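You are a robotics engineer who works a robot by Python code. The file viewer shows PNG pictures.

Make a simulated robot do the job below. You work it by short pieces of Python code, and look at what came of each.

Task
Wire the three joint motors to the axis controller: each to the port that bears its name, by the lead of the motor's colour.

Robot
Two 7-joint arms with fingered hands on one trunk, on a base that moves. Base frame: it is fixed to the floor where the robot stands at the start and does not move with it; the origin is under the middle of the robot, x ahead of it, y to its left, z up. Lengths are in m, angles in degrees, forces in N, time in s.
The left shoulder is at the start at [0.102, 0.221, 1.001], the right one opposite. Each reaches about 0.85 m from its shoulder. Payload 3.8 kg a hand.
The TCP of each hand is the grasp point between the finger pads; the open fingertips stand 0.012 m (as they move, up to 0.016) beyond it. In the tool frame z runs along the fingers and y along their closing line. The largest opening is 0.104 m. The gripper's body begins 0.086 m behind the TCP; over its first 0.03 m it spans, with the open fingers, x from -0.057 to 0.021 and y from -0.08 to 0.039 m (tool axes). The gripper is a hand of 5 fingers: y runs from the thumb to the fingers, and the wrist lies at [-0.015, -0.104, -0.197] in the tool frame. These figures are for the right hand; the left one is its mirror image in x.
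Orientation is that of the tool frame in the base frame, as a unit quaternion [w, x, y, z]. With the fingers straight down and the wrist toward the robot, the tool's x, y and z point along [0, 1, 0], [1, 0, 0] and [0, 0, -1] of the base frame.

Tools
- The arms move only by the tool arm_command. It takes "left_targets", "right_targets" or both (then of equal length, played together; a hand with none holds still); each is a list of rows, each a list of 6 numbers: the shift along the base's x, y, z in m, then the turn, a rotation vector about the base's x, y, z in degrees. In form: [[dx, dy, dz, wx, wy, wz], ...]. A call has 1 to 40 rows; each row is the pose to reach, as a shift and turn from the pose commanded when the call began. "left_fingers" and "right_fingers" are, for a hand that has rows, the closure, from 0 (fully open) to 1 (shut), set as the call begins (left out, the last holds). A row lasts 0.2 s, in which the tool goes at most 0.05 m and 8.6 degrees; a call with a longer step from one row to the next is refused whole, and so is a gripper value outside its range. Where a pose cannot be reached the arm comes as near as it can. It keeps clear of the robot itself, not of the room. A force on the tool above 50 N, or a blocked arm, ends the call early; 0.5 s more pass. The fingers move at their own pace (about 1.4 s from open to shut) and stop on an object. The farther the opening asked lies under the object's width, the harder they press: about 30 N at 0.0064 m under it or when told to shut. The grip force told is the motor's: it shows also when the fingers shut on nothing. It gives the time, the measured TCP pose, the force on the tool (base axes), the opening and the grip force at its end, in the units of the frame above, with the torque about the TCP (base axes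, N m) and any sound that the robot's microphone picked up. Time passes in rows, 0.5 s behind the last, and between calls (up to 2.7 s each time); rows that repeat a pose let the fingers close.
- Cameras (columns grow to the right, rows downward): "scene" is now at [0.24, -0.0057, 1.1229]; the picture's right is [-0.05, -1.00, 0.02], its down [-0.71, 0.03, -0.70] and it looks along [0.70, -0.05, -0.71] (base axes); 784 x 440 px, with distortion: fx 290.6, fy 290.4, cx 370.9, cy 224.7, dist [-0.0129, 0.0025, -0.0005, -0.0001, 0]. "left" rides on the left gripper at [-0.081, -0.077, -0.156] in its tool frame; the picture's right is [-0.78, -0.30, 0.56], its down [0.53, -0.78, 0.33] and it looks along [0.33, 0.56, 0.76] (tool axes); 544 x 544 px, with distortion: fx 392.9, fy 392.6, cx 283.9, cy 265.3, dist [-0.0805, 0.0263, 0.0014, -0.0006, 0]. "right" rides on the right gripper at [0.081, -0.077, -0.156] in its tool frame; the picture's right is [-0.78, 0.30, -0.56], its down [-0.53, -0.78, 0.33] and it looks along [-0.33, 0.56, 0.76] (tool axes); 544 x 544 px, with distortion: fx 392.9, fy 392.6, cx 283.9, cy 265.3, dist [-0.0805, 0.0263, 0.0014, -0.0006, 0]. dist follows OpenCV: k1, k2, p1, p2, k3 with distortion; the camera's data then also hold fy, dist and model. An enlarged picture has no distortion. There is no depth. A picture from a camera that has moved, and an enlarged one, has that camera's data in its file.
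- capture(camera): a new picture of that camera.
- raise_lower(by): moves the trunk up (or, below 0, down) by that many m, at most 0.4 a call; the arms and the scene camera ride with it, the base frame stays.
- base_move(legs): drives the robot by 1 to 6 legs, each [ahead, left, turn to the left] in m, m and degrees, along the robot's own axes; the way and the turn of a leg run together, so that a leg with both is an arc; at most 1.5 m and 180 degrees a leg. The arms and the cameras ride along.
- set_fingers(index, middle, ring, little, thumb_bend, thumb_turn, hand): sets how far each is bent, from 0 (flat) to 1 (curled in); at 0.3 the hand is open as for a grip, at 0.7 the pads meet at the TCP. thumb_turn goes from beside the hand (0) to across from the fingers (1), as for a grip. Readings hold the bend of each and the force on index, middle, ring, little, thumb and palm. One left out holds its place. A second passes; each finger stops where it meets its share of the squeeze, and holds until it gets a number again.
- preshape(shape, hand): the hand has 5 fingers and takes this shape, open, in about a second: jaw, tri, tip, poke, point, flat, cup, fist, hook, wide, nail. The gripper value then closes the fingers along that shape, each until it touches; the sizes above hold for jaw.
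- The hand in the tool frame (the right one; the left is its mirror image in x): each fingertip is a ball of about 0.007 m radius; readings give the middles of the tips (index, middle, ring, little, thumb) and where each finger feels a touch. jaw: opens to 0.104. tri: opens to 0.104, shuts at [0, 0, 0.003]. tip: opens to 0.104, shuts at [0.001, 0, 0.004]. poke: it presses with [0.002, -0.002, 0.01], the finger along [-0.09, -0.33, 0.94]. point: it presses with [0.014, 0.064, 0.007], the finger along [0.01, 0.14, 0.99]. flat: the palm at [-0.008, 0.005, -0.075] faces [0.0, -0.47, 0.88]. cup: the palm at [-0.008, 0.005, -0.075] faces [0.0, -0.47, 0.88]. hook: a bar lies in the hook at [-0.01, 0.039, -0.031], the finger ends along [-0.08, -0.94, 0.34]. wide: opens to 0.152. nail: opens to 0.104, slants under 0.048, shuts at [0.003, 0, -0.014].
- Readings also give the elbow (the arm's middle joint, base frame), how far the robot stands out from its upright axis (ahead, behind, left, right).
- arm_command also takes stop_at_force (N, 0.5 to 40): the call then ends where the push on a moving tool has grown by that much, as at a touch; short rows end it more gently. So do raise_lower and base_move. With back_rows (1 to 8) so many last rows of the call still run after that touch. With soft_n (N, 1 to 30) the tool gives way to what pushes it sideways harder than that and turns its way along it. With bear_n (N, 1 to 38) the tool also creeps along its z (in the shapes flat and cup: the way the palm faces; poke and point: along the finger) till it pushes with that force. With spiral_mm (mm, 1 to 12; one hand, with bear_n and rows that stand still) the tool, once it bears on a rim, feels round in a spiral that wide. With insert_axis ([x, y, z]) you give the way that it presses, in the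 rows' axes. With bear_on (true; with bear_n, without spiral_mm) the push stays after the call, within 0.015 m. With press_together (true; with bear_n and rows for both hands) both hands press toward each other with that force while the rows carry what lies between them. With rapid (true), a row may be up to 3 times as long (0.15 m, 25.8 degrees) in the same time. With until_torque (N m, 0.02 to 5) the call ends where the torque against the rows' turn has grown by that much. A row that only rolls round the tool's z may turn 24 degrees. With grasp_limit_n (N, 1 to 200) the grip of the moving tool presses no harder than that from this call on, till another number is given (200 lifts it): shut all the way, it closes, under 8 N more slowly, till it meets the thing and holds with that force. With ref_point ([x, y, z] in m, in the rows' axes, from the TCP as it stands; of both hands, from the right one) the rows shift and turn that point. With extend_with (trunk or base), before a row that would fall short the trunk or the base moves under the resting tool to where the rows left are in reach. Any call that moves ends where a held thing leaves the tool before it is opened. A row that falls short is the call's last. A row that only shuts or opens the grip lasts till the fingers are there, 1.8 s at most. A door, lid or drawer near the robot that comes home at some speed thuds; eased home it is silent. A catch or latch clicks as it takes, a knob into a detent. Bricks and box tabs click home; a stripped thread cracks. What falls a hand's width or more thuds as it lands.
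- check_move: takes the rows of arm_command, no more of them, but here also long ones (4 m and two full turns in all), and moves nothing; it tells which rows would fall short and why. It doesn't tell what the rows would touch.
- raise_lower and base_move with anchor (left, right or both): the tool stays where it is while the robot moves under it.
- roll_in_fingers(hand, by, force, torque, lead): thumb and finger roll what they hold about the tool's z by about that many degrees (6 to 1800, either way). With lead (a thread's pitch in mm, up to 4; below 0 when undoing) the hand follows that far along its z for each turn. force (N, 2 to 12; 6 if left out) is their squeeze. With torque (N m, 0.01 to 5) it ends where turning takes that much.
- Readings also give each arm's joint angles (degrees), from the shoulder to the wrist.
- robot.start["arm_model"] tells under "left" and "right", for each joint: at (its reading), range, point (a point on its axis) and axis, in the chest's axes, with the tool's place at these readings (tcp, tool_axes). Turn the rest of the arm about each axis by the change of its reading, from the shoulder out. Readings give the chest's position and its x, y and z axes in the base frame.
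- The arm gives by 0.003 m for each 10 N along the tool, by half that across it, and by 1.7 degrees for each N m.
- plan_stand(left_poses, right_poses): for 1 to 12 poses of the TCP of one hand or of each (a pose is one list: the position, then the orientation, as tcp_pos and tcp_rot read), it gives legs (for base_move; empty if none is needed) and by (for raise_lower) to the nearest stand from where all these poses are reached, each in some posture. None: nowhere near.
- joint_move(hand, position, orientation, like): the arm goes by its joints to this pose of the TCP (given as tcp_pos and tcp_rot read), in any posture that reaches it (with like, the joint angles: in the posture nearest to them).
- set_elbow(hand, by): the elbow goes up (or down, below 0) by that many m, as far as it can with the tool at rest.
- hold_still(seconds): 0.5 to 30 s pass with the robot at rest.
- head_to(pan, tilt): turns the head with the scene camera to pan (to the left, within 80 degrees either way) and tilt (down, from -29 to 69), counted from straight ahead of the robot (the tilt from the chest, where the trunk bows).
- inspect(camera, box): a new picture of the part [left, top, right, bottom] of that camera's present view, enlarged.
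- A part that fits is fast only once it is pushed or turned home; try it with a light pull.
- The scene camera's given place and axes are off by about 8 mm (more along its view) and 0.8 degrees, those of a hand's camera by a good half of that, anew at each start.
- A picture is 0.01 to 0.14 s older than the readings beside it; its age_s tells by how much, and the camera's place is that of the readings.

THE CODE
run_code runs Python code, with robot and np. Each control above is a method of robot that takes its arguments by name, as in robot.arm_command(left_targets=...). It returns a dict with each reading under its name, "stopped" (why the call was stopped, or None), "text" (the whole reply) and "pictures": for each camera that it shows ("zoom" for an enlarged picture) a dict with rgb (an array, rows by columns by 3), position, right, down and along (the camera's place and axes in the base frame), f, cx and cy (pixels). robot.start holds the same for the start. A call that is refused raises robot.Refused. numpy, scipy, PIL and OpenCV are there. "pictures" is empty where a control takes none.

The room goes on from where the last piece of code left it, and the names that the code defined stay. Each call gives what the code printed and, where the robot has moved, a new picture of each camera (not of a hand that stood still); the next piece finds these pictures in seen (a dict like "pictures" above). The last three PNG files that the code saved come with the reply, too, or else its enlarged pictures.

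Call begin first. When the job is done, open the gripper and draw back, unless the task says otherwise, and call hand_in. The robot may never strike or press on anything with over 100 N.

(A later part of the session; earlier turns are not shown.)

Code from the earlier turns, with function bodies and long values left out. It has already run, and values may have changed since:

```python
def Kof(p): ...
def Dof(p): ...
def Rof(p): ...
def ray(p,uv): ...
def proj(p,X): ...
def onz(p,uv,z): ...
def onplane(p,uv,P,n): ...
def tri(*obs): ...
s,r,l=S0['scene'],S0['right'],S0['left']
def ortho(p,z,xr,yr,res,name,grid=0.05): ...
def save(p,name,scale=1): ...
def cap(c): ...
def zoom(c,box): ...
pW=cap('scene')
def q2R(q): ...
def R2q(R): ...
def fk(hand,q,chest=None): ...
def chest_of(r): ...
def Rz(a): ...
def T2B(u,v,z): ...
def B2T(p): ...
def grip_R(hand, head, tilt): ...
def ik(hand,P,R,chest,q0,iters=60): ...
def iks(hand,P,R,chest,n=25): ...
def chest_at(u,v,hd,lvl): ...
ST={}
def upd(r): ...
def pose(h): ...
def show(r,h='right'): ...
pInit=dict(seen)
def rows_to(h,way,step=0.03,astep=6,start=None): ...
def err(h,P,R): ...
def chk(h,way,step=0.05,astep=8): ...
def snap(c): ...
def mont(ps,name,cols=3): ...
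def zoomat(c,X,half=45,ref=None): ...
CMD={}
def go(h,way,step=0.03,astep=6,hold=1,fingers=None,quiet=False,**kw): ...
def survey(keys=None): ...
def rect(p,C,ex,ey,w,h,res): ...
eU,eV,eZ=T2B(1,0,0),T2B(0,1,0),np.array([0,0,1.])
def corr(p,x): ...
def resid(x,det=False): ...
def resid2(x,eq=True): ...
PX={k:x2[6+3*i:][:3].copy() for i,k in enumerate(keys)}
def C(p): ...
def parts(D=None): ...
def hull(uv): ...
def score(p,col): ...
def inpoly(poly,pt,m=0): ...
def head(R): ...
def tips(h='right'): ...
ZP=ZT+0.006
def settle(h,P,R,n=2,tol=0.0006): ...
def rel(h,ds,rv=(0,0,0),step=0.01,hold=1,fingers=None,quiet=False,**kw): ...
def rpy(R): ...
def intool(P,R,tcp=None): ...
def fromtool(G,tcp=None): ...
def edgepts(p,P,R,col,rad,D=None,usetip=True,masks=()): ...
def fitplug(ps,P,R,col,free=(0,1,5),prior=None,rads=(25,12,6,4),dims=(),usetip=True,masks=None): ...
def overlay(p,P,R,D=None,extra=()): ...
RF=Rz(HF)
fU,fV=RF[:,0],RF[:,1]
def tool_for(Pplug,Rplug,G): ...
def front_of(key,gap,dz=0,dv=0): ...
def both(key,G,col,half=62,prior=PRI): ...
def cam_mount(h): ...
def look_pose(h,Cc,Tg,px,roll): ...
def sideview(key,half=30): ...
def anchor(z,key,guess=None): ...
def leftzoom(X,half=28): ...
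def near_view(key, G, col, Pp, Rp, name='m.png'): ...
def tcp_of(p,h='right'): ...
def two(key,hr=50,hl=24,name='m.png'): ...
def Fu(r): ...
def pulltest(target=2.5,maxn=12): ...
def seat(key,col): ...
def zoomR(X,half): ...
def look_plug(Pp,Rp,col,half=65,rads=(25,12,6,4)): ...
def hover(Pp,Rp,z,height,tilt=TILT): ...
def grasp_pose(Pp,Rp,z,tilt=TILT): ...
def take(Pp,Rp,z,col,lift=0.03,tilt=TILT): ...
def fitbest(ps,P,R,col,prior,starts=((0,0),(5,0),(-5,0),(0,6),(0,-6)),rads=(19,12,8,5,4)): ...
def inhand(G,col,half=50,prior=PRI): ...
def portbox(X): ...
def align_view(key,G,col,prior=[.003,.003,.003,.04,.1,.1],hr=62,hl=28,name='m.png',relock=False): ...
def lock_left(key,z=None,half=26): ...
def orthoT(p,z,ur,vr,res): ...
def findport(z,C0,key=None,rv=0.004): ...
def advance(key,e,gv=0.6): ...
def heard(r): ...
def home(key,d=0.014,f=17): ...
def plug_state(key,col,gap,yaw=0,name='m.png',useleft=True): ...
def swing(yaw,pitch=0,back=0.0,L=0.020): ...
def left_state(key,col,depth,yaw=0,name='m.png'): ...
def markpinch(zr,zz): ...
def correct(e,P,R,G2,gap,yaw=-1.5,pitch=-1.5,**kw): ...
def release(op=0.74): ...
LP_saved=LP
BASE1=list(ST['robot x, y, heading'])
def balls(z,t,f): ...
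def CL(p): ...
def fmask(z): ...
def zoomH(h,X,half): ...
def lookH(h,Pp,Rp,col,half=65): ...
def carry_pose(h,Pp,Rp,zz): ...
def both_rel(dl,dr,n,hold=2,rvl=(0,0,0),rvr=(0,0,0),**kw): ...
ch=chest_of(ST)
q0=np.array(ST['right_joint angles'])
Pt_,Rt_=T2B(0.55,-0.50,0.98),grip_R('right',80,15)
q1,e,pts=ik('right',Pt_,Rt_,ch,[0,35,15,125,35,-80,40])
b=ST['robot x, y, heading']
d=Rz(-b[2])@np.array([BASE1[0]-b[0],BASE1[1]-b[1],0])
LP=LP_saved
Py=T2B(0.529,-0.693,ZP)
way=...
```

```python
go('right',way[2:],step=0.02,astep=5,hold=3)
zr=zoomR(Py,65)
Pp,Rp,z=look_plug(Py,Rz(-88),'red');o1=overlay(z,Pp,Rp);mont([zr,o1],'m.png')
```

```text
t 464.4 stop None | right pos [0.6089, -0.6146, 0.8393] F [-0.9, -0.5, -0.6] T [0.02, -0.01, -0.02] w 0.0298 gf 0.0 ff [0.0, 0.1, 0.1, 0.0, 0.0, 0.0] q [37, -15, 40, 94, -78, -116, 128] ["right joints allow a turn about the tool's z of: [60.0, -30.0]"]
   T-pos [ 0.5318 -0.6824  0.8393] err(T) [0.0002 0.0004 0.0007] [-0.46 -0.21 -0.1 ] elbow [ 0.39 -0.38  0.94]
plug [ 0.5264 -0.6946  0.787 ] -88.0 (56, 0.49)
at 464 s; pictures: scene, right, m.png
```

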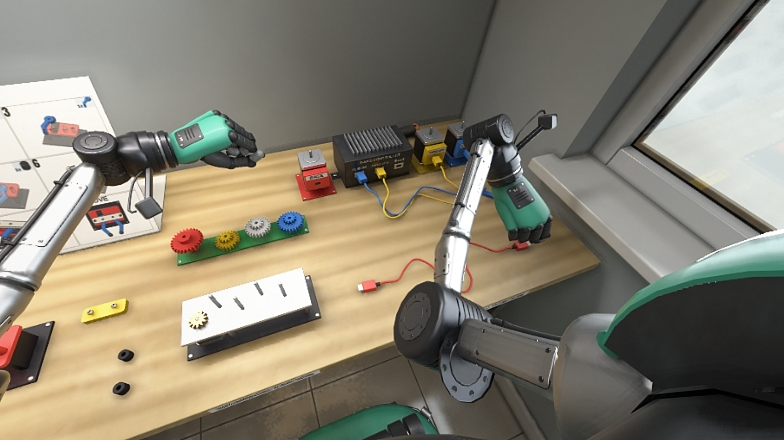

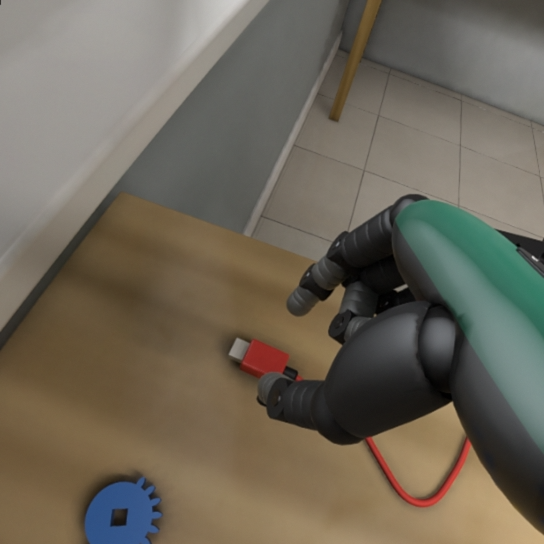

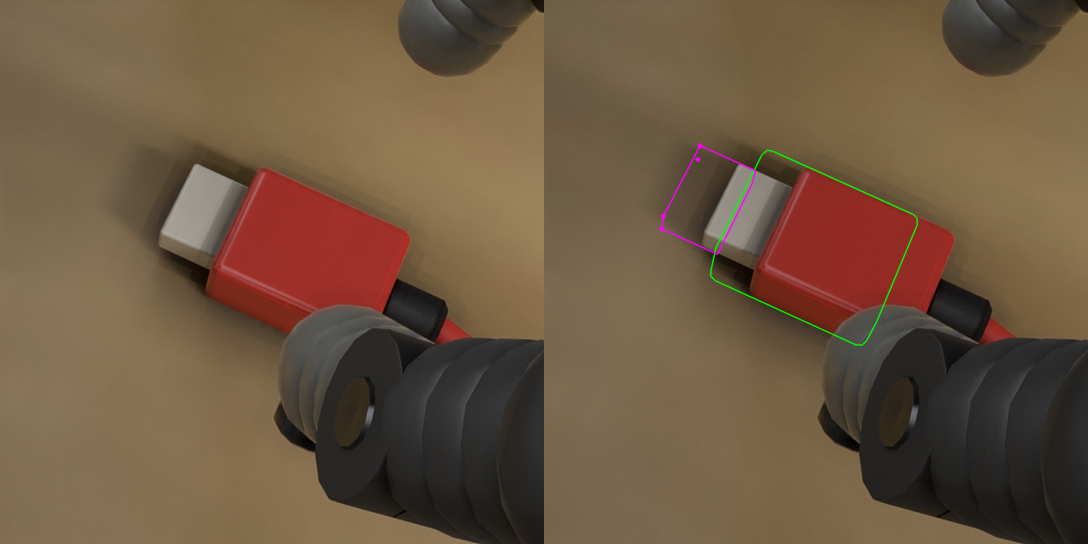

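```python
Pp,Rp,z=look_plug(onz(zr,(308,262),ZP),Rz(-88),'red');o1=overlay(z,Pp,Rp)
hover(Pp,Rp,z,0.808)
Pp,Rp,z=look_plug(Pp,Rp,'red');o2=overlay(z,Pp,Rp)
d=grasp_pose(Pp,Rp,0.808)[0]-z['tcp'][0];print(d);mont([o1,o2],'m.png')
```

```text
plug [ 0.5269 -0.6883  0.787 ] -88.4 (112, 0.51)
move [ -4.   -3.2 -31.3] [-0.4 -0.2 -4.5]
t 465.7 stop None | right pos [0.6076, -0.6188, 0.8079] F [0.2, -0.1, 0.1] T [-0.03, -0.02, -0.01] w 0.0298 gf 0.0 ff [0.0, 0.0, 0.1, 0.1, 0.1, 0.0] q [37, -14, 43, 89, -75, -115, 136] ["right joints allow a turn about the tool's z of: [50.0, -80.0]"]
   T-pos [ 0.5301 -0.6864  0.8079] F(T) [-0.   0.  -0.5]
plug [ 0.5264 -0.6909  0.787 ] -89.2 (144, 0.6)
[-0.0029 -0.001  -0.0008]
at 466 s; pictures: scene, right, m.png
```

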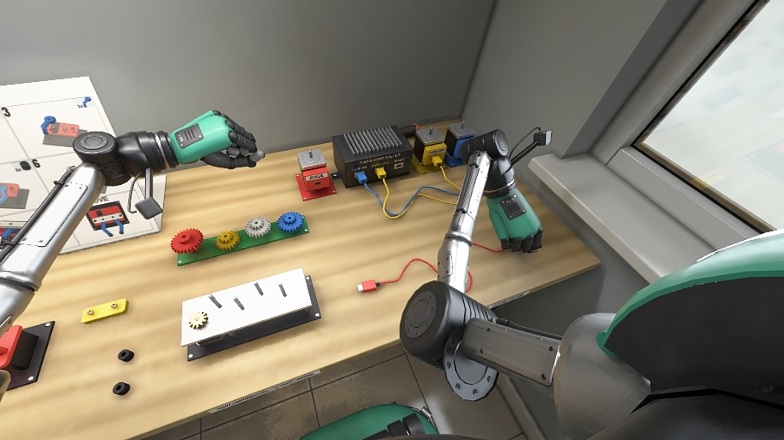

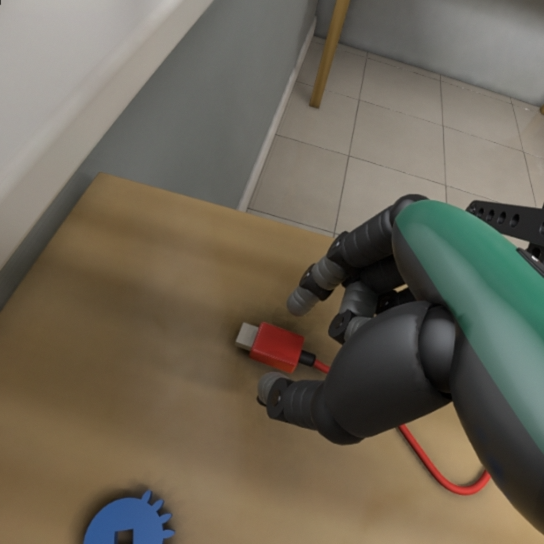

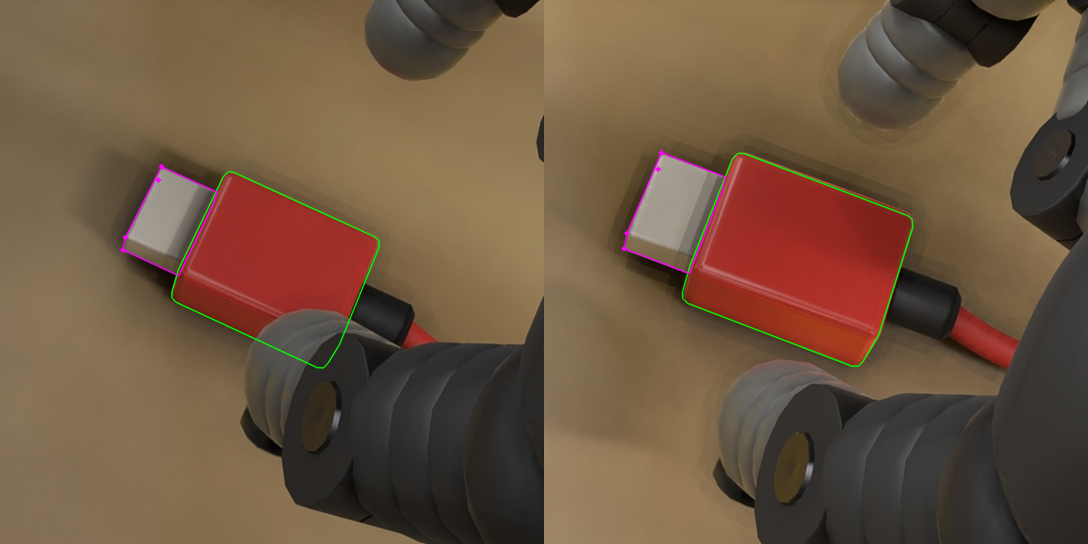

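```python
G,o=take(Pp,Rp,z,'red');mont([o],'m.png')
```

```text
move [-3.  -0.6 -9.8] [ 0.3 -0.1 -0.9]
t 466.6 stop None | right pos [0.6043, -0.6187, 0.7974] F [0.0, 0.5, 0.3] T [0.01, 0.0, -0.01] w 0.0298 gf 0.1 ff [0.1, 0.0, 0.1, 0.0, 0.0, 0.0] q [36, -13, 43, 88, -73, -115, 138] ["right joints allow a turn about the tool's z of: [50.0, -80.0]"]
   T-pos [ 0.5268 -0.6859  0.7974] F(T) [0.4 0.3 0.1]
t 468.6 stop stopped in row 7 (right hand): the force on the tool changed by as much as was asked; the commanded pose now lies on the row's line, as far along as the tool got | right pos [0.6032, -0.6188, 0.7924] F [0.2, -0.2, 0.3] T [-0.01, -0.01, -0.02] w 0.0306 gf 0.1 ff [0.0, 0.0, 0.0, 0.0, 0.1, 0.0] q [36, -13, 43, 88, -72, -115, 138] ["right joints allow a turn about the tool's z of: [50.0, -80.0]", "stopped in row 7 (right hand): the force on the tool changed by as much as was asked; the commanded pose now lies on the row's line, as far along as the tool got"]
   T-pos [ 0.5257 -0.6859  0.7924] F(T) [ 0.2 -0.2  0.3]
None
t 471.2 stop None | right pos [0.6033, -0.6188, 0.7928] F [-0.4, -0.1, 0.7] T [0.04, -0.02, 0.02] w 0.0095 gf 19.6 ff [20.6, 0.1, 0.0, 0.0, 20.6, 0.0] q [36, -13, 43, 87, -72, -115, 138] ["right joints allow a turn about the tool's z of: [50.0, -80.0]"]
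   T-pos [ 0.5258 -0.6859  0.7928] F(T) [ 0.2 -0.1  0.1]
[[0.0029, 0.0074, 0.0043], None, None, None, [0.0002, -0.0106, 0.0029]]
t 472.8 stop None | right pos [0.6047, -0.6192, 0.8232] F [0.2, 0.4, -0.1] T [-0.02, 0.05, 0.0] w 0.0093 gf 19.8 ff [19.9, 0.0, 0.0, 0.1, 19.8, 0.0] q [38, -14, 43, 91, -77, -116, 134] ["right joints allow a turn about the tool's z of: [60.0, -40.0]"]
   T-pos [ 0.5271 -0.6864  0.8232] F(T) [-0.3  0.4  0.2]
plug [ 0.5282 -0.6915  0.8169] ypr [-91.3  -2.4   3.9] (157, 0.34) in tool [ 1.7 -1.8  8.1] [-2.  -2.6  3.8]
at 473 s; pictures: scene, right, m.png
```

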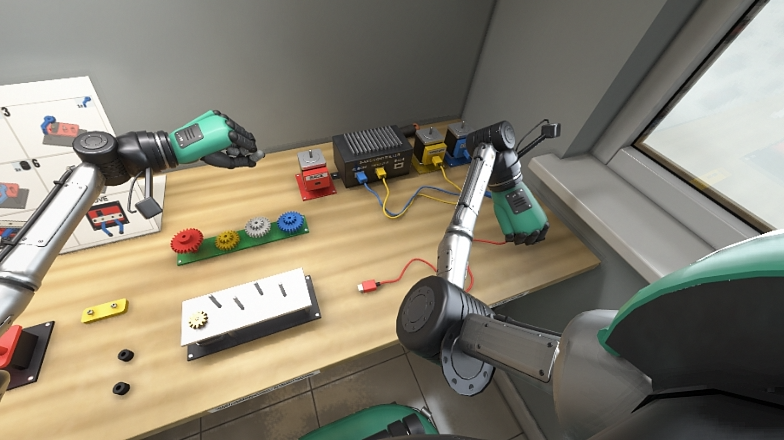

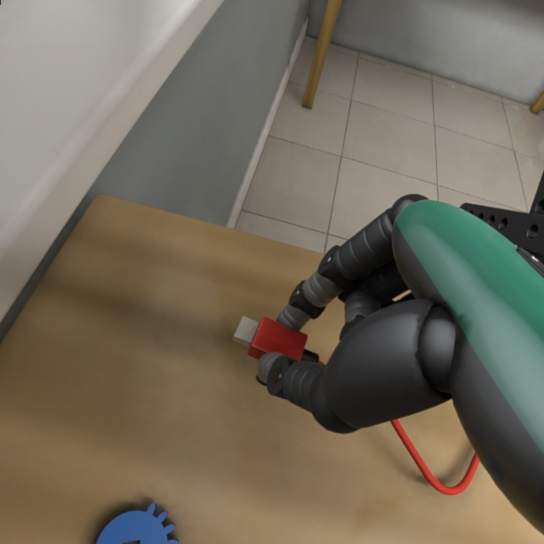

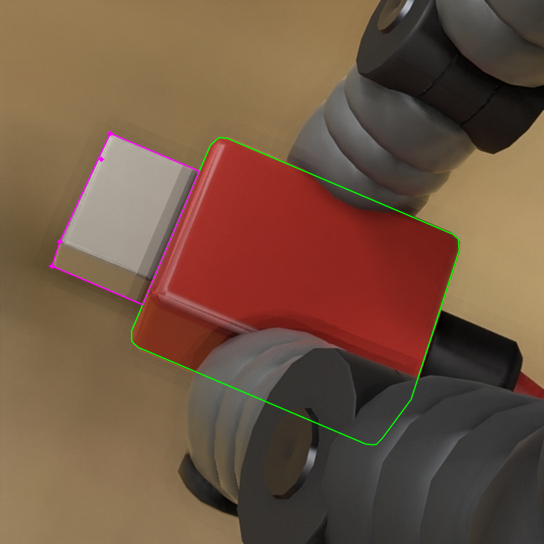

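```python
way=[tool_for(T2B(0.57,-0.68,0.85),Rz(-68),G),tool_for(T2B(0.66,-0.62,0.865),Rz(-25),G),tool_for(T2B(0.74,-0.54,0.85),Rz(3),G),tool_for(front_of('cB',0.018),RF,G)]
chk('right',way)
go('right',way,step=0.015,astep=5,hold=3)
e,P,R,G2,ps=align_view('cB',G,'red',hl=26,relock=True)
```

```text
every row is in reach
right fingertips at the last pose, as now bent (base frame): [[0.835, -0.443, 0.823], [0.8, -0.431, 0.877], [0.782, -0.433, 0.876], [0.769, -0.433, 0.876], [0.832, -0.417, 0.823]]
t 478.8 stop None | right pos [0.832, -0.4336, 0.8261] F [0.0, -0.4, -0.4] T [-0.01, -0.03, 0.01] w 0.0092 gf 19.8 ff [20.5, 0.0, 0.0, 0.1, 20.6, 0.0] q [31, 13, -16, 88, -26, -95, 102] ["right joints allow a turn about the tool's z of: [110.0, -120.0]"]
   T-pos [ 0.7748 -0.5291  0.8261] err(T) [-0.0009  0.0004 -0.0009] [-0.26 -0.05  0.17] elbow [ 0.37 -0.49  0.92]
left lock shift [ 0.8  0.4 -0.2] 0.87
ypr rel [-0.5 -0.5  0.6] (53, 0.91) tip-port (u,v,z) mm [-16.4   2.6  -0.9] in tool [ 2.5 -3.3  9.2] shiftR [ 1.3 -0.4  0.4] 0.82
at 479 s; pictures: scene, right, m.png
```

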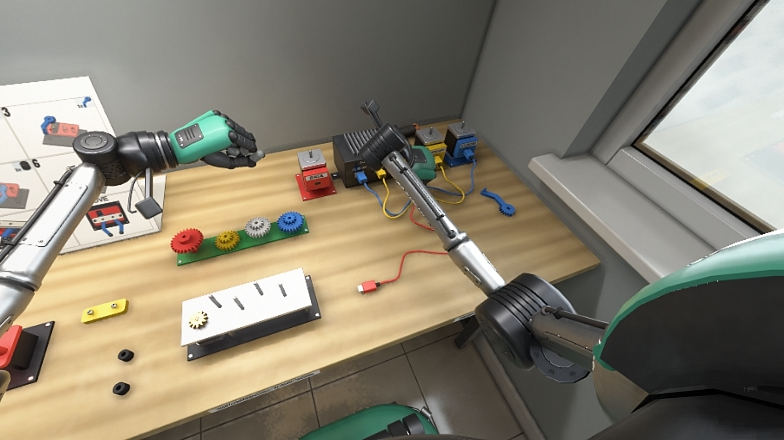

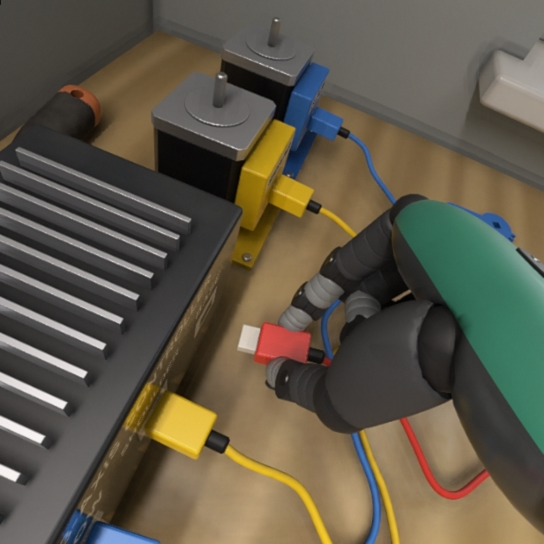

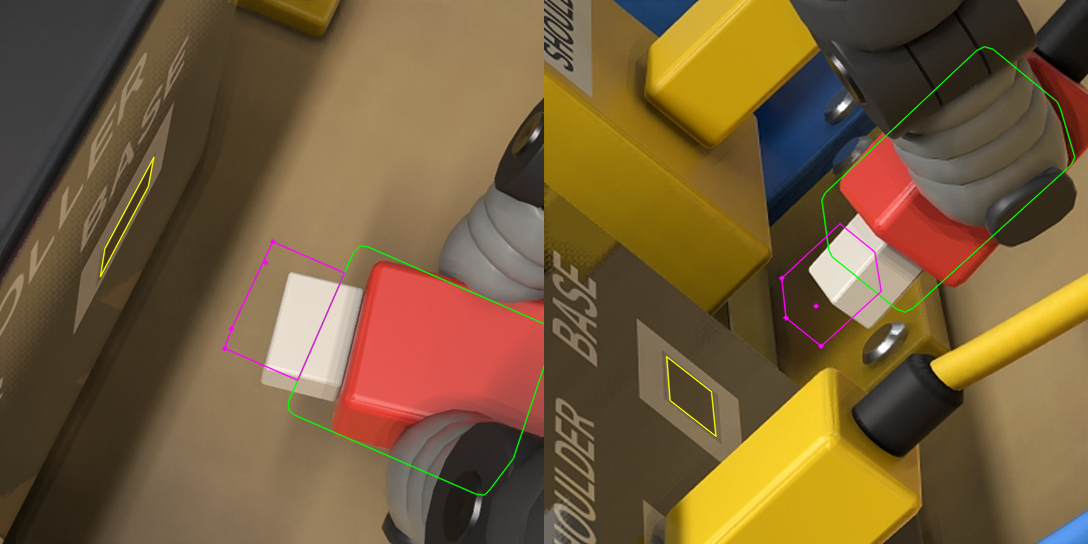

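```python
Gs=(np.array([-0.0003,-0.0012,0.008]),G[1]@Rz(10))
Gs,o=inhand(Gs,'red');mont([o],'m0.png')
e,P,R,G2,ps=align_view('cB',Gs,'red',hl=26)
print(ST['right_fingertips'],ST['right_wrist_torque'])
```

```text
plug [ 0.7749 -0.5255  0.8166] ypr [14.2  4.2 -4.2] (156, 0.48) in tool [-1.3 -1.8  8. ] [ 6.3  1.1 -1. ]
ypr rel [ 8.6  2.5 -5.8] (209, 0.45) tip-port (u,v,z) mm [-20.5   4.3  -2.4] in tool [-1.3 -1.7  8.2] shiftR [ 1.3 -0.4  0.4] 0.82
[[0.0012, 0.0098, 0.0048], [-0.0083, -0.0028, -0.0585], [-0.0248, -0.004, -0.0647], [-0.0375, -0.006, -0.0699], [-0.0007, -0.0153, 0.0027]] [-0.01, -0.03, 0.01]
at 479 s; pictures: m0.png, m.png
```

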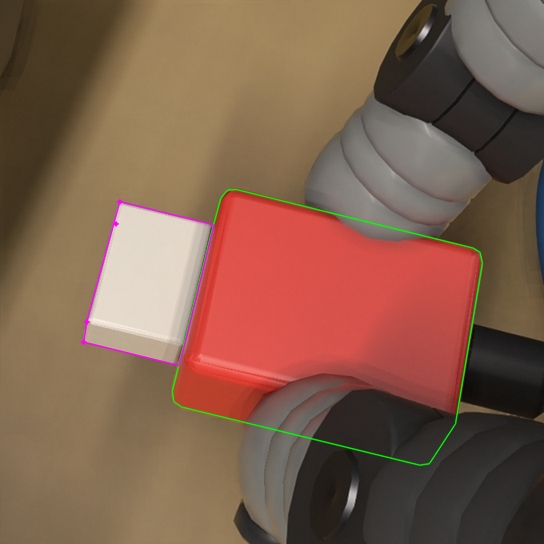

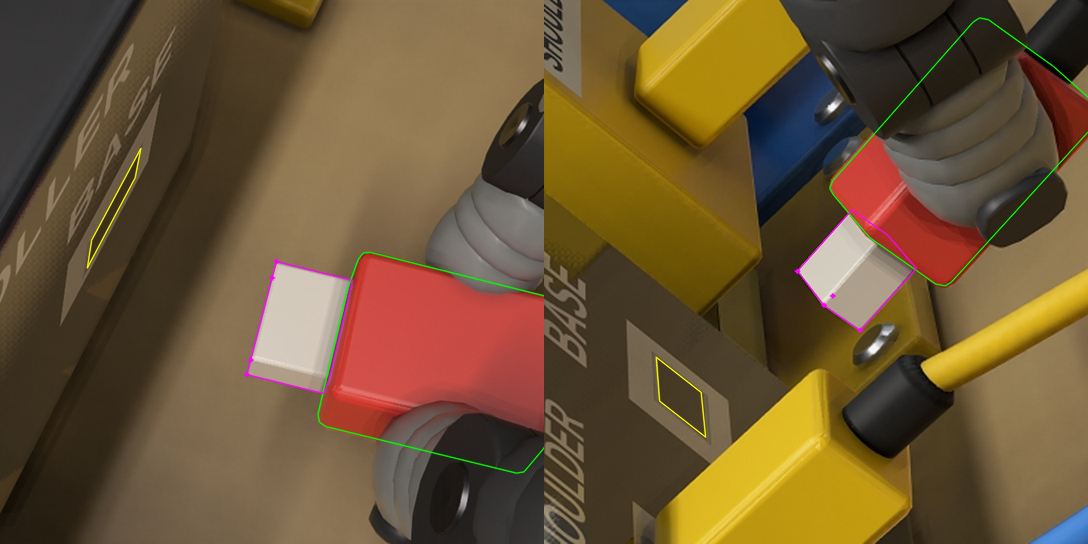

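```python
G=G2
correct(e,P,R,G2,0.018)
e,P,R,G2,ps=align_view('cB',G,'red',hl=26,hr=58,name='m0.png');G=G2
correct(e,P,R,G2,0.014)
e,P,R,G2,ps=align_view('cB',G,'red',hl=26,hr=56);G=G2
```

```text
move [ 1.5 -1.   0.6] [  6.   -3.6 -10.1]
ypr rel [-4.  -2.7  1. ] (224, 0.48) tip-port (u,v,z) mm [-18.2  -0.9   0.6] in tool [-0.6 -1.7  8.4] shiftR [ 1.  -0.1  0.2] 0.84
move [ 4.4 -0.1 -0. ] [-1.   1.2  2.5]
ypr rel [-2.1 -1.2  0.3] (228, 0.45) tip-port (u,v,z) mm [-13.2   0.3   0.5] in tool [-0.6 -1.7  8.5] shiftR [ 1.9  1.6 -0.4] 0.75
at 482 s; pictures: scene, right, m0.png, m.png
```

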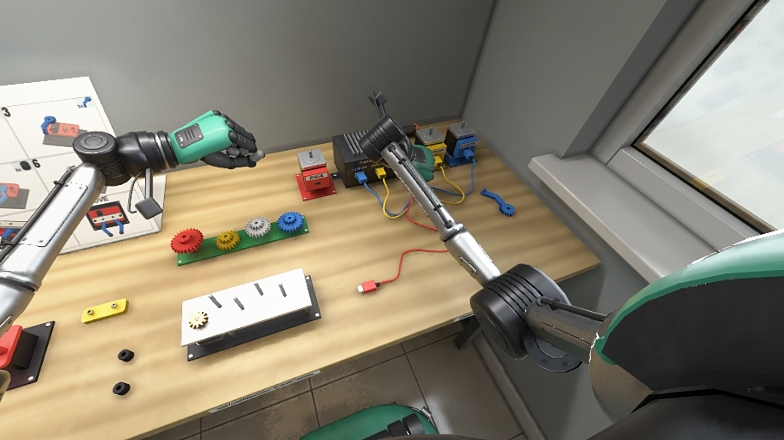

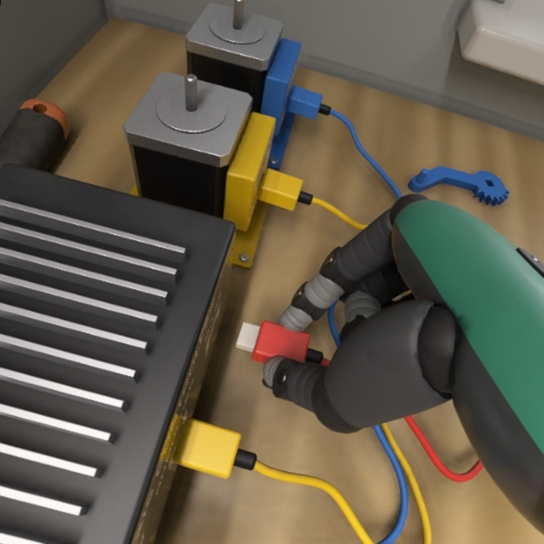

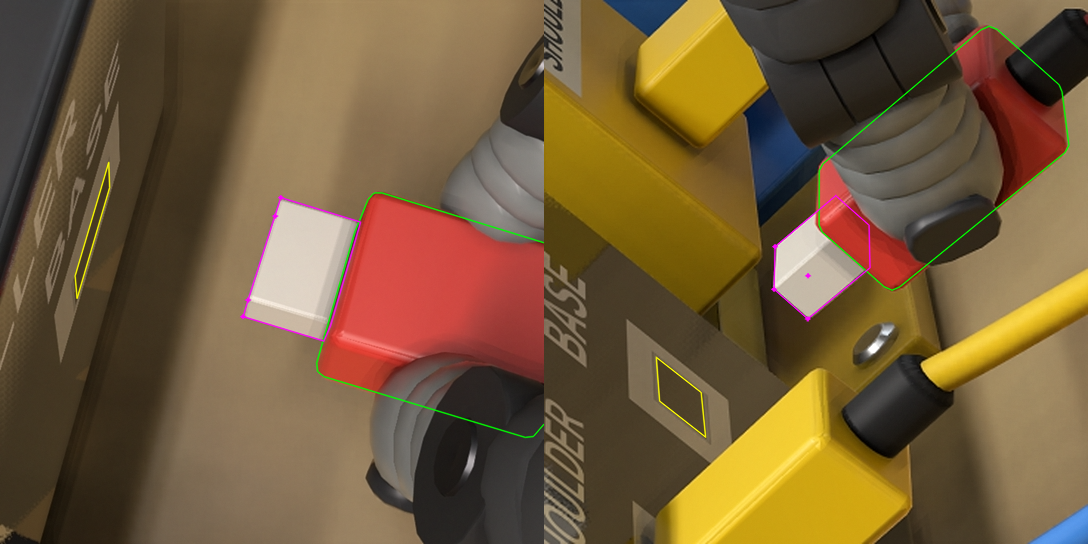

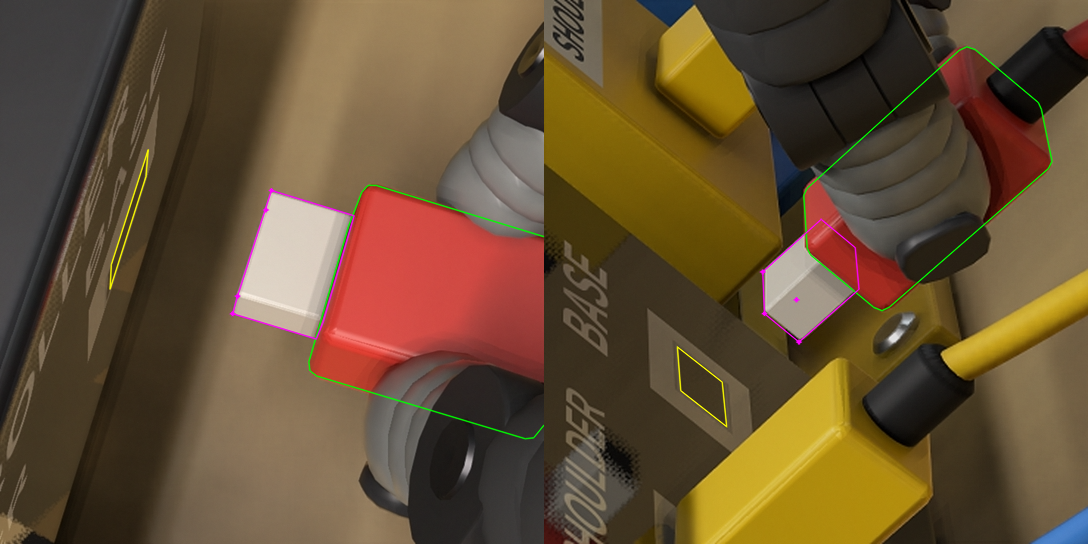

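```python
advance('cB',e)
```

```text
t 485.3 stop stopped in row 7 (right hand): the force on the tool changed by as much as was asked; the commanded pose now lies on the row's line, as far along as the tool got | right pos [0.8496, -0.4316, 0.8248] F [-2.5, -0.4, 1.0] T [-0.03, 0.02, 0.04] w 0.0092 gf 20.4 ff [20.7, 0.1, 0.0, 0.0, 20.4, 0.1] q [36, 11, -16, 80, -24, -96, 110] ["right joints allow a turn about the tool's z of: [90.0, -120.0]", "stopped in row 7 (right hand): the force on the tool changed by as much as was asked; the commanded pose now lies on the row's line, as far along as the tool got"]
   T-pos [ 0.7925 -0.5292  0.8248] F(T) [-2.5 -0.1  1. ]
at 485 s; pictures: scene, right, m.png
```

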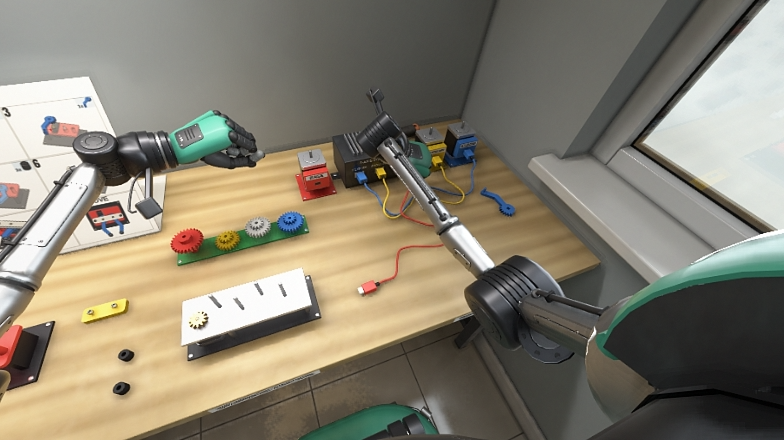

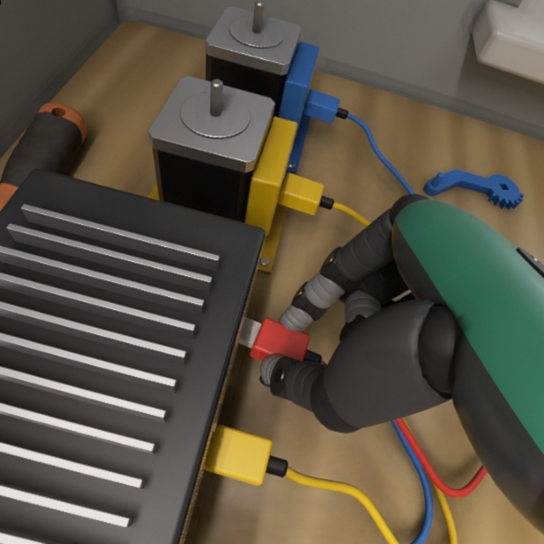

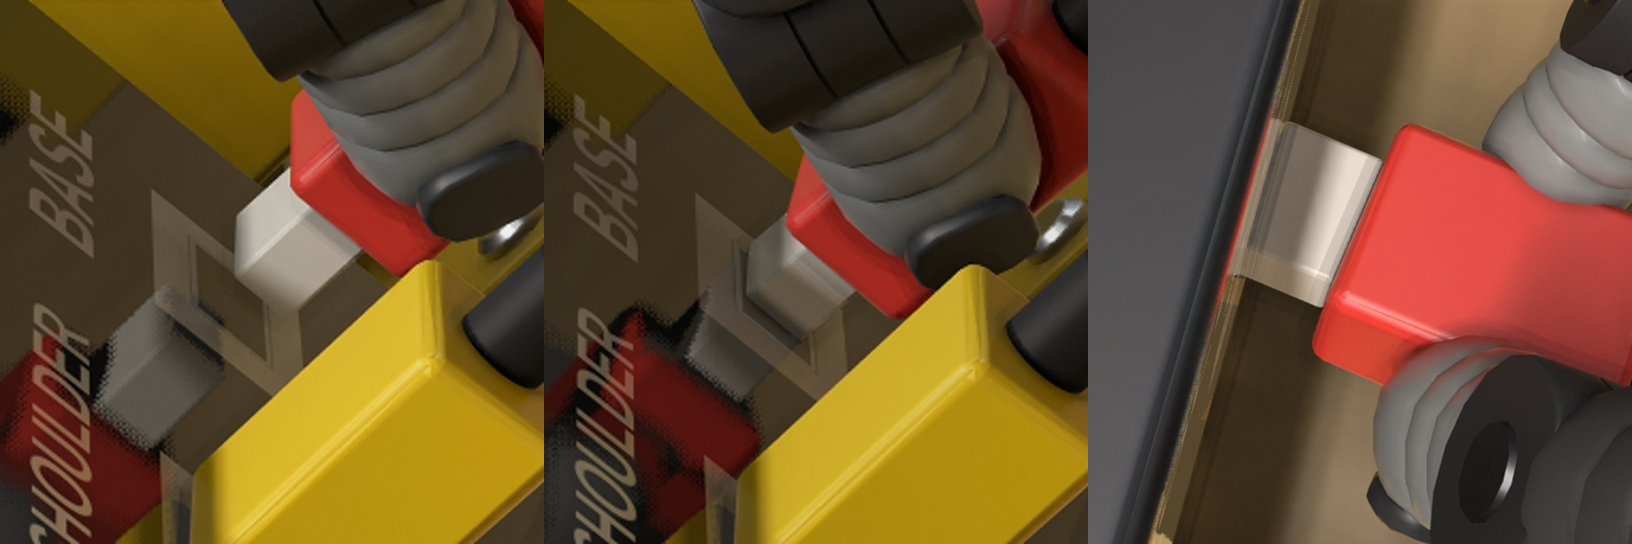

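```python
rel('right',-fU*0.017,step=0.004,hold=2,quiet=True)
Gs=(np.array([0.0005,-0.0017,0.0083]),G[1]@Rz(-6))
Gs,o=inhand(Gs,'red')
e,P,R,G2,ps=align_view('cB',Gs,'red',hl=26,hr=58);G=G2
```

```text
plug [ 0.7811 -0.5282  0.819 ] ypr [1.3 0.7 2.4] (157, 0.14) in tool [-0.5 -1.7  8.3] [1.  0.4 1.1]
ypr rel [-4.3 -1.4  2. ] (225, 0.42) tip-port (u,v,z) mm [-15.6  -2.1   0.2] in tool [-0.7 -1.4  9. ] shiftR [-0.2  0.8 -0.3] 0.88
at 487 s; pictures: scene, right, m.png
```

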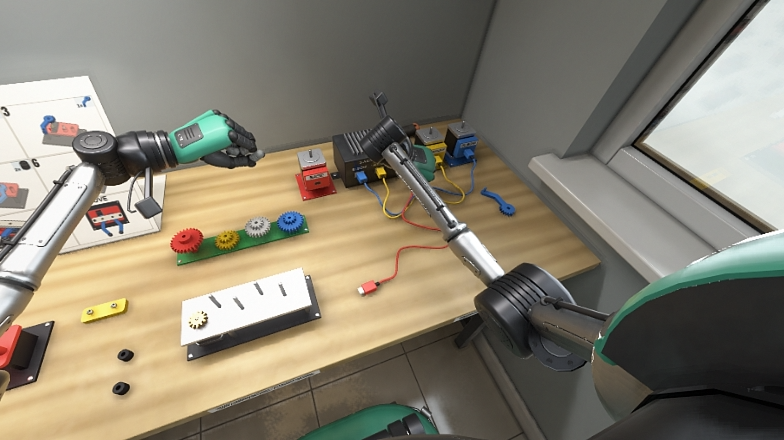

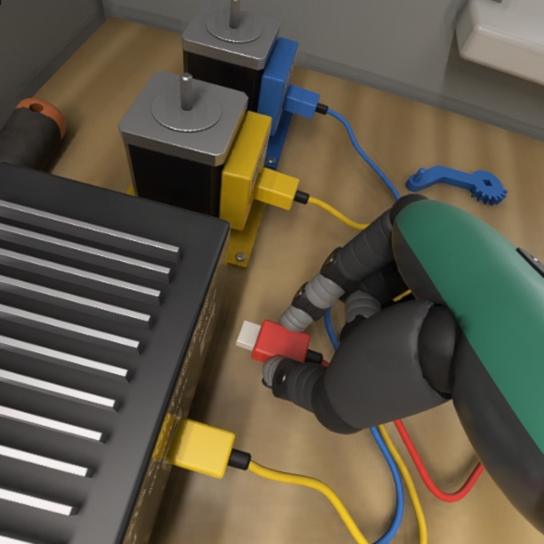

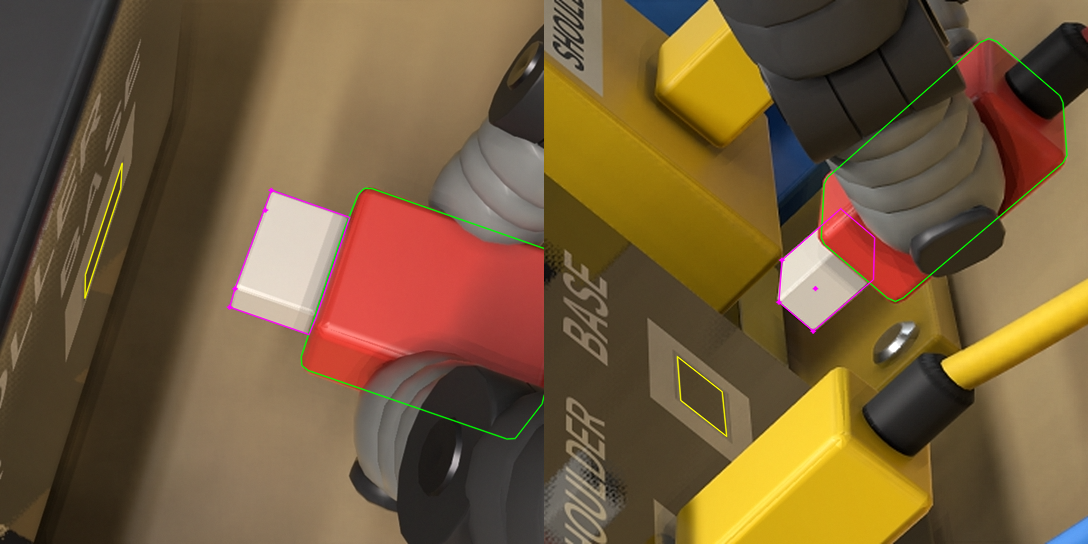

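```python
def advance2(key,col,e,P,R,G,yaw=-1.0):
    Rt=R@G[1].T;Pt=P-Rt@G[0]
    d1=RF@np.array([-e[0]-0.003,-e[1],-e[2]])
    rel('right',d1,step=0.003,hold=2,quiet=True);Pt=Pt+d1
    # plug in hand now, at the same depth along the view as before
    z=zoomR(fromtool(G)[0]+fU*0.004,50);P0,R0=fromtool(G,z['tcp'])
    P1,R1,info=fitbest([z],P0,R0,col,[.002,.002,.0003,.03,.03,.1]);G1=intool(P1,R1,z['tcp'])
    P2,R2=fromtool(G1,(Pt,Rt));e2=RF.T@(P2+R2[:,0]*0.0215-PX[key]);ypr=rpy(RF.T@R2);print('near: tip-port',(e2*1000).round(1),ypr,info)
    dy=float(np.clip(yaw-ypr[0],-7,7));dy=dy if abs(dy)>1.5 else 0
    T=P2+R2[:,0]*0.0215;dP=T+RF@np.array([0,-e2[1],0])+Rz(dy)@(Pt-T)-Pt
    rel('right',dP,rv=(0,0,dy),hold=2,quiet=True)
    z0=leftzoom(PX[key]-fU*0.004,14)
    r=rel('right',fU*0.012,step=0.001,stop_at_force=4.5,hold=2)
    z1=leftzoom(PX[key]-fU*0.004,14);zr=zoomR(PX[key]-fU*0.01,45)
    mont([overlay(z,P1,R1),z0,z1,zr],'m.png',2)
advance2('cB','red',e,P,R,G)
```

```text
near: tip-port [-3.1  0.3  0.2] [-3.8 -1.   2.6] (159, 0.45)
t 492.6 stop stopped in row 10 (right hand): the force on the tool changed by as much as was asked; the commanded pose now lies on the row's line, as far along as the tool got | right pos [0.8538, -0.4323, 0.8258] F [-2.3, -0.2, 0.7] T [-0.03, 0.0, 0.04] w 0.0092 gf 19.9 ff [20.7, 0.0, 0.0, 0.0, 20.6, 0.0] q [36, 13, -17, 82, -21, -94, 109] ["right joints allow a turn about the tool's z of: [100.0, -120.0]", "stopped in row 10 (right hand): the force on the tool changed by as much as was asked; the commanded pose now lies on the row's line, as far along as the tool got"]
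   T-pos [ 0.7966 -0.5304  0.8258] F(T) [-2.3  0.1  0.7]
at 493 s; pictures: scene, right, m.png
```

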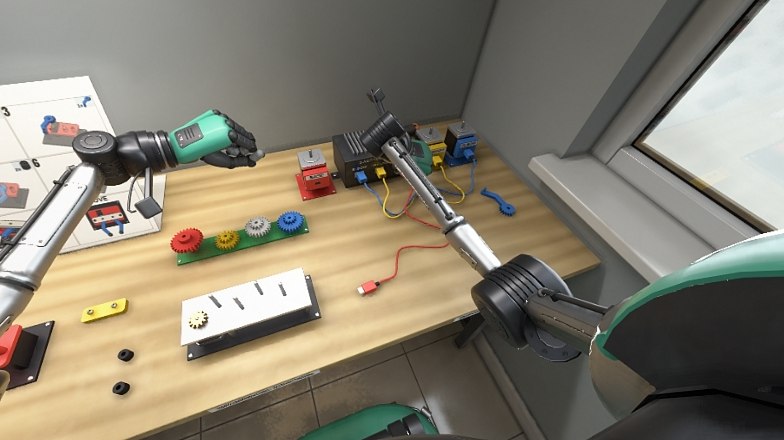

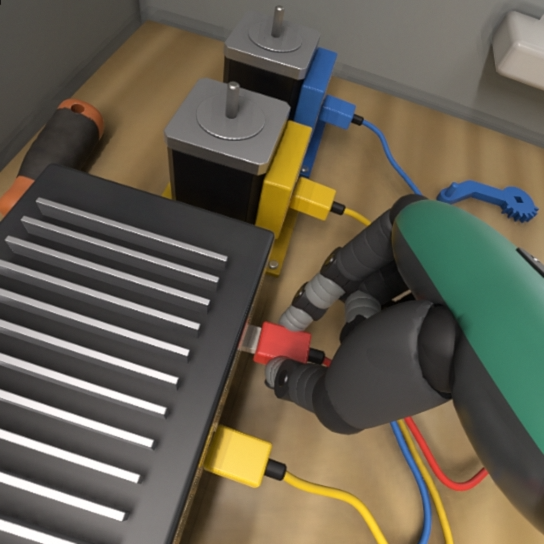

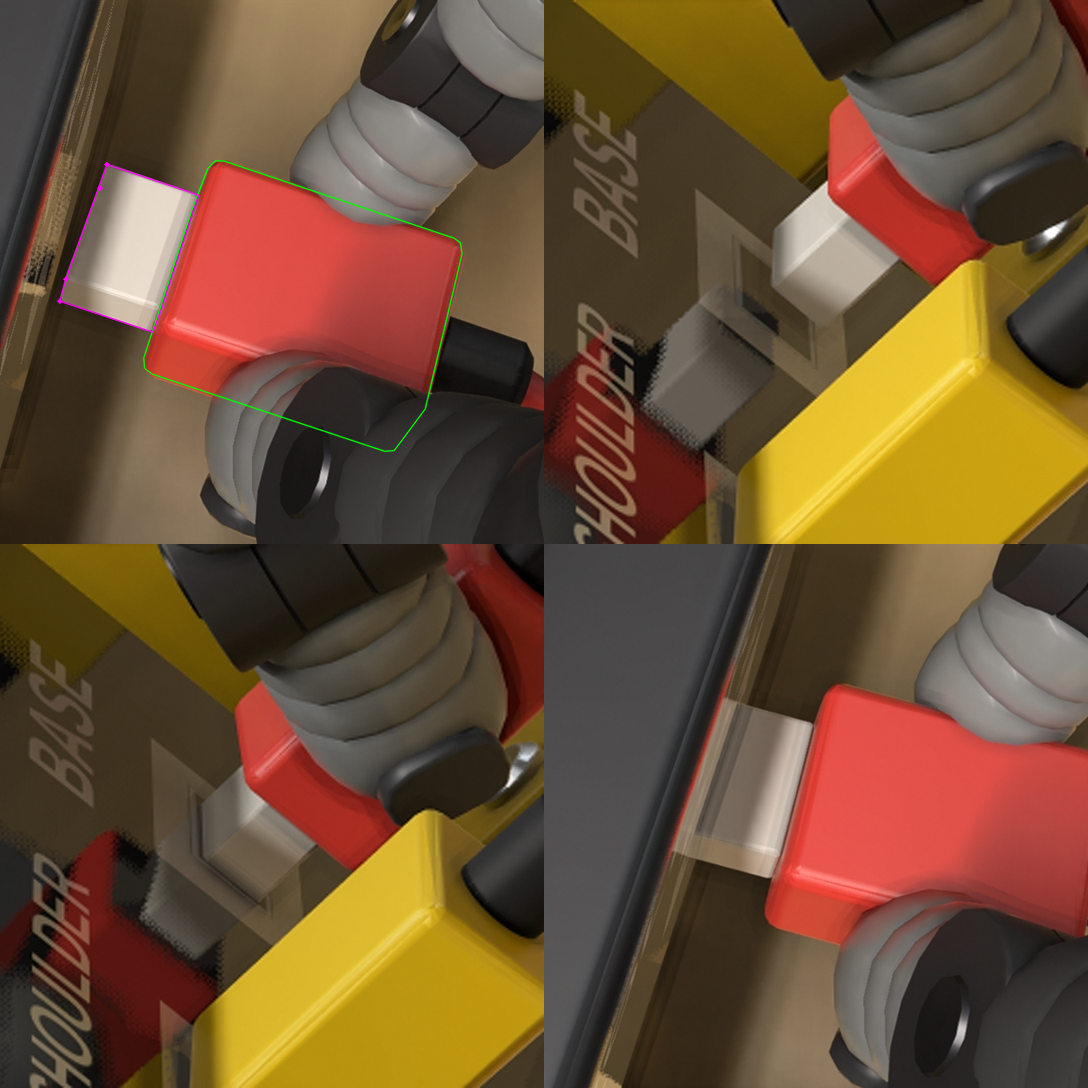

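```python
swing(-3.5,0,0.0,L=0.022)
r=home('cB',0.015,11);print(ST['right_fingertips'])
```

```text
t 493.6 stop None | right pos [0.853, -0.4306, 0.8254] F [-4.1, -1.1, 0.9] T [0.0, 0.02, 0.01] w 0.0092 gf 20.0 ff [21.1, 0.0, 0.1, 0.1, 20.2, 0.0] q [37, 12, -17, 79, -23, -96, 112] ["right joints allow a turn about the tool's z of: [90.0, -120.0]"]
   T-pos [ 0.796  -0.5286  0.8254] F(T) [-4.2 -0.8  0.8]
t 497.3 stop stopped in row 16 (right hand): the force on the tool changed by as much as was asked; the commanded pose now lies on the row's line, as far along as the tool got | right pos [0.8599, -0.4311, 0.8265] F [-7.4, -0.9, 0.4] T [0.01, 0.02, 0.09] w 0.0081 gf 29.7 ff [29.0, 0.2, 0.1, 0.0, 29.1, 0.1] q [40, 13, -20, 76, -20, -96, 113] ["right joints allow a turn about the tool's z of: [90.0, -120.0]", 'heard: snap', "stopped in row 16 (right hand): the force on the tool changed by as much as was asked; the commanded pose now lies on the row's line, as far along as the tool got"]
   T-pos [ 0.8028 -0.5299  0.8265] F(T) [-7.5 -0.   0.4]
['heard: snap']
[[0.0012, 0.0115, 0.0046], [-0.0083, -0.0028, -0.0585], [-0.0248, -0.004, -0.0647], [-0.0375, -0.006, -0.0699], [-0.0003, -0.0143, 0.003]]
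at 497 s; pictures: scene, right, m.png
```

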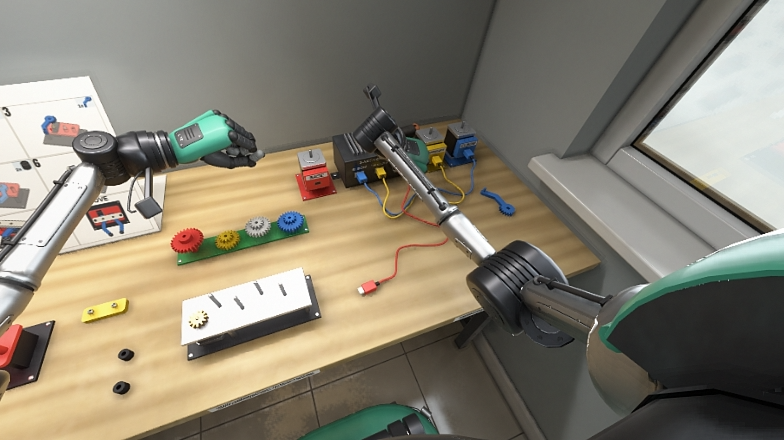

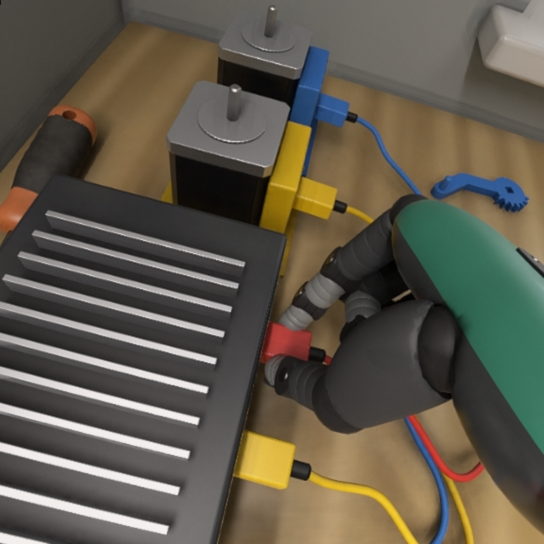

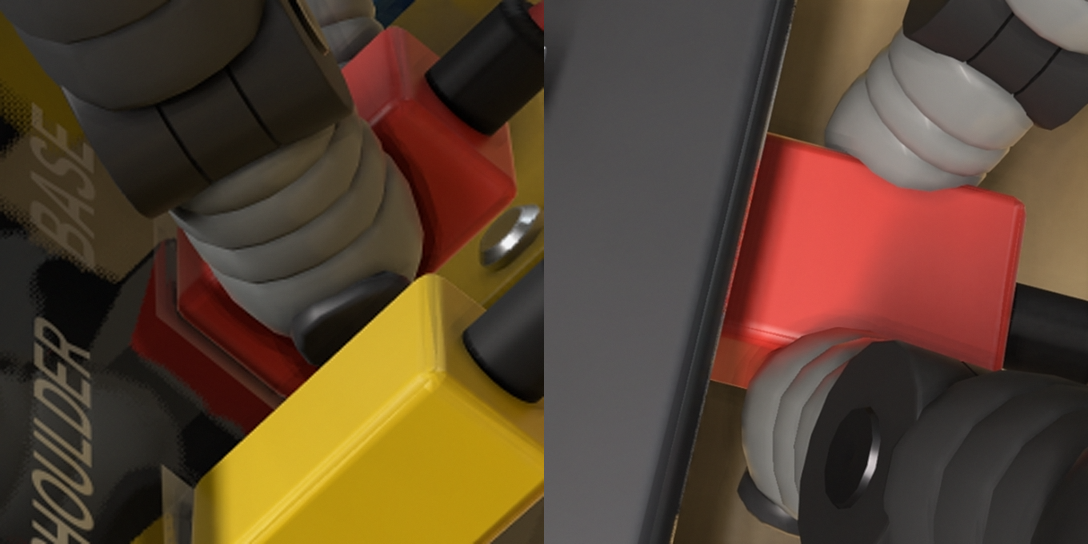

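```python
pulltest(1.8)
release()
z1=leftzoom(PX['cB']-fU*0.01,22);zr=zoomR((PX['cS']+PX['cB'])/2-fU*0.01,70);mont([z1,zr],'m.png')
LP2=look_pose('left',T2B(0.68,0.045,0.96),PX['mR'],(430,250),15)
q,e_,pts=ik('left',*LP2,chest_of(ST),ST['left_joint angles']);print(B2T(LP2[0]),q,e_,B2T(pts[5]),B2T(pts[3]))
ps_=cap('scene');A=onz(ps_,(361,291),ZP);B=onz(ps_,(377,284),ZP);print(B2T(A),B2T(B),np.degrees(np.arctan2(*(A-B)[[1,0]])))
print('poster corner',B2T(onz(pInit['scene'],(319,13),0.781)),B2T(onz(s,(295,146),0.781)),B2T(tri((s,(277,0)),(pW,(109,64)))[0]))
```

```text
back 1.9 mm F [-5.1  0.2  1.2] []
back 3.3 mm F [-2.9  0.1  0.7] []
back 4.3 mm F [-2.6  0.1  2.2] []
back 5.2 mm F [-0.7  1.3  0.9] []
back 5.8 mm F [1.2 2.4 0.8] []
back 6.4 mm F [1.7 2.5 1. ] []
back 7.0 mm F [2.  1.9 0.7] []
[-6.1  3.2  0.6]
[-0.1  1.8  0.8]
[-0.3  0.5  0.3] 0.029 [0.0, 0.0, 0.1, 0.0, 0.0, 0.1]
t 511.1 stop None | right pos [0.8334, -0.4327, 0.88] F [0.1, -0.1, -0.3] T [0.02, 0.01, -0.01] w 0.029 gf 0.1 ff [0.0, 0.1, 0.1, 0.1, 0.0, 0.0] q [38, 15, -18, 90, -20, -106, 108] ["right joints allow a turn about the tool's z of: [110.0, -120.0]"]
   T-pos [ 0.7763 -0.5283  0.88  ] F(T) [ 0.1 -0.1 -0.3]
[ 0.8107 -0.0901  0.9214] [ 50.3219  32.2379 -32.8146  62.0914 121.8784 -64.9759 -98.5621] 1.3396020612571729e-05 [0.7552 0.1127 0.9979] [0.4277 0.1461 1.0045]
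[ 0.5483 -0.3349  0.787 ] [ 0.5519 -0.3688  0.787 ] 102.90746667683516
poster corner [0.8323 0.0351 0.781 ] [0.8343 0.0281 0.781 ] [0.9523 0.0218 1.0386]
at 511 s; pictures: scene, right, m.png
```

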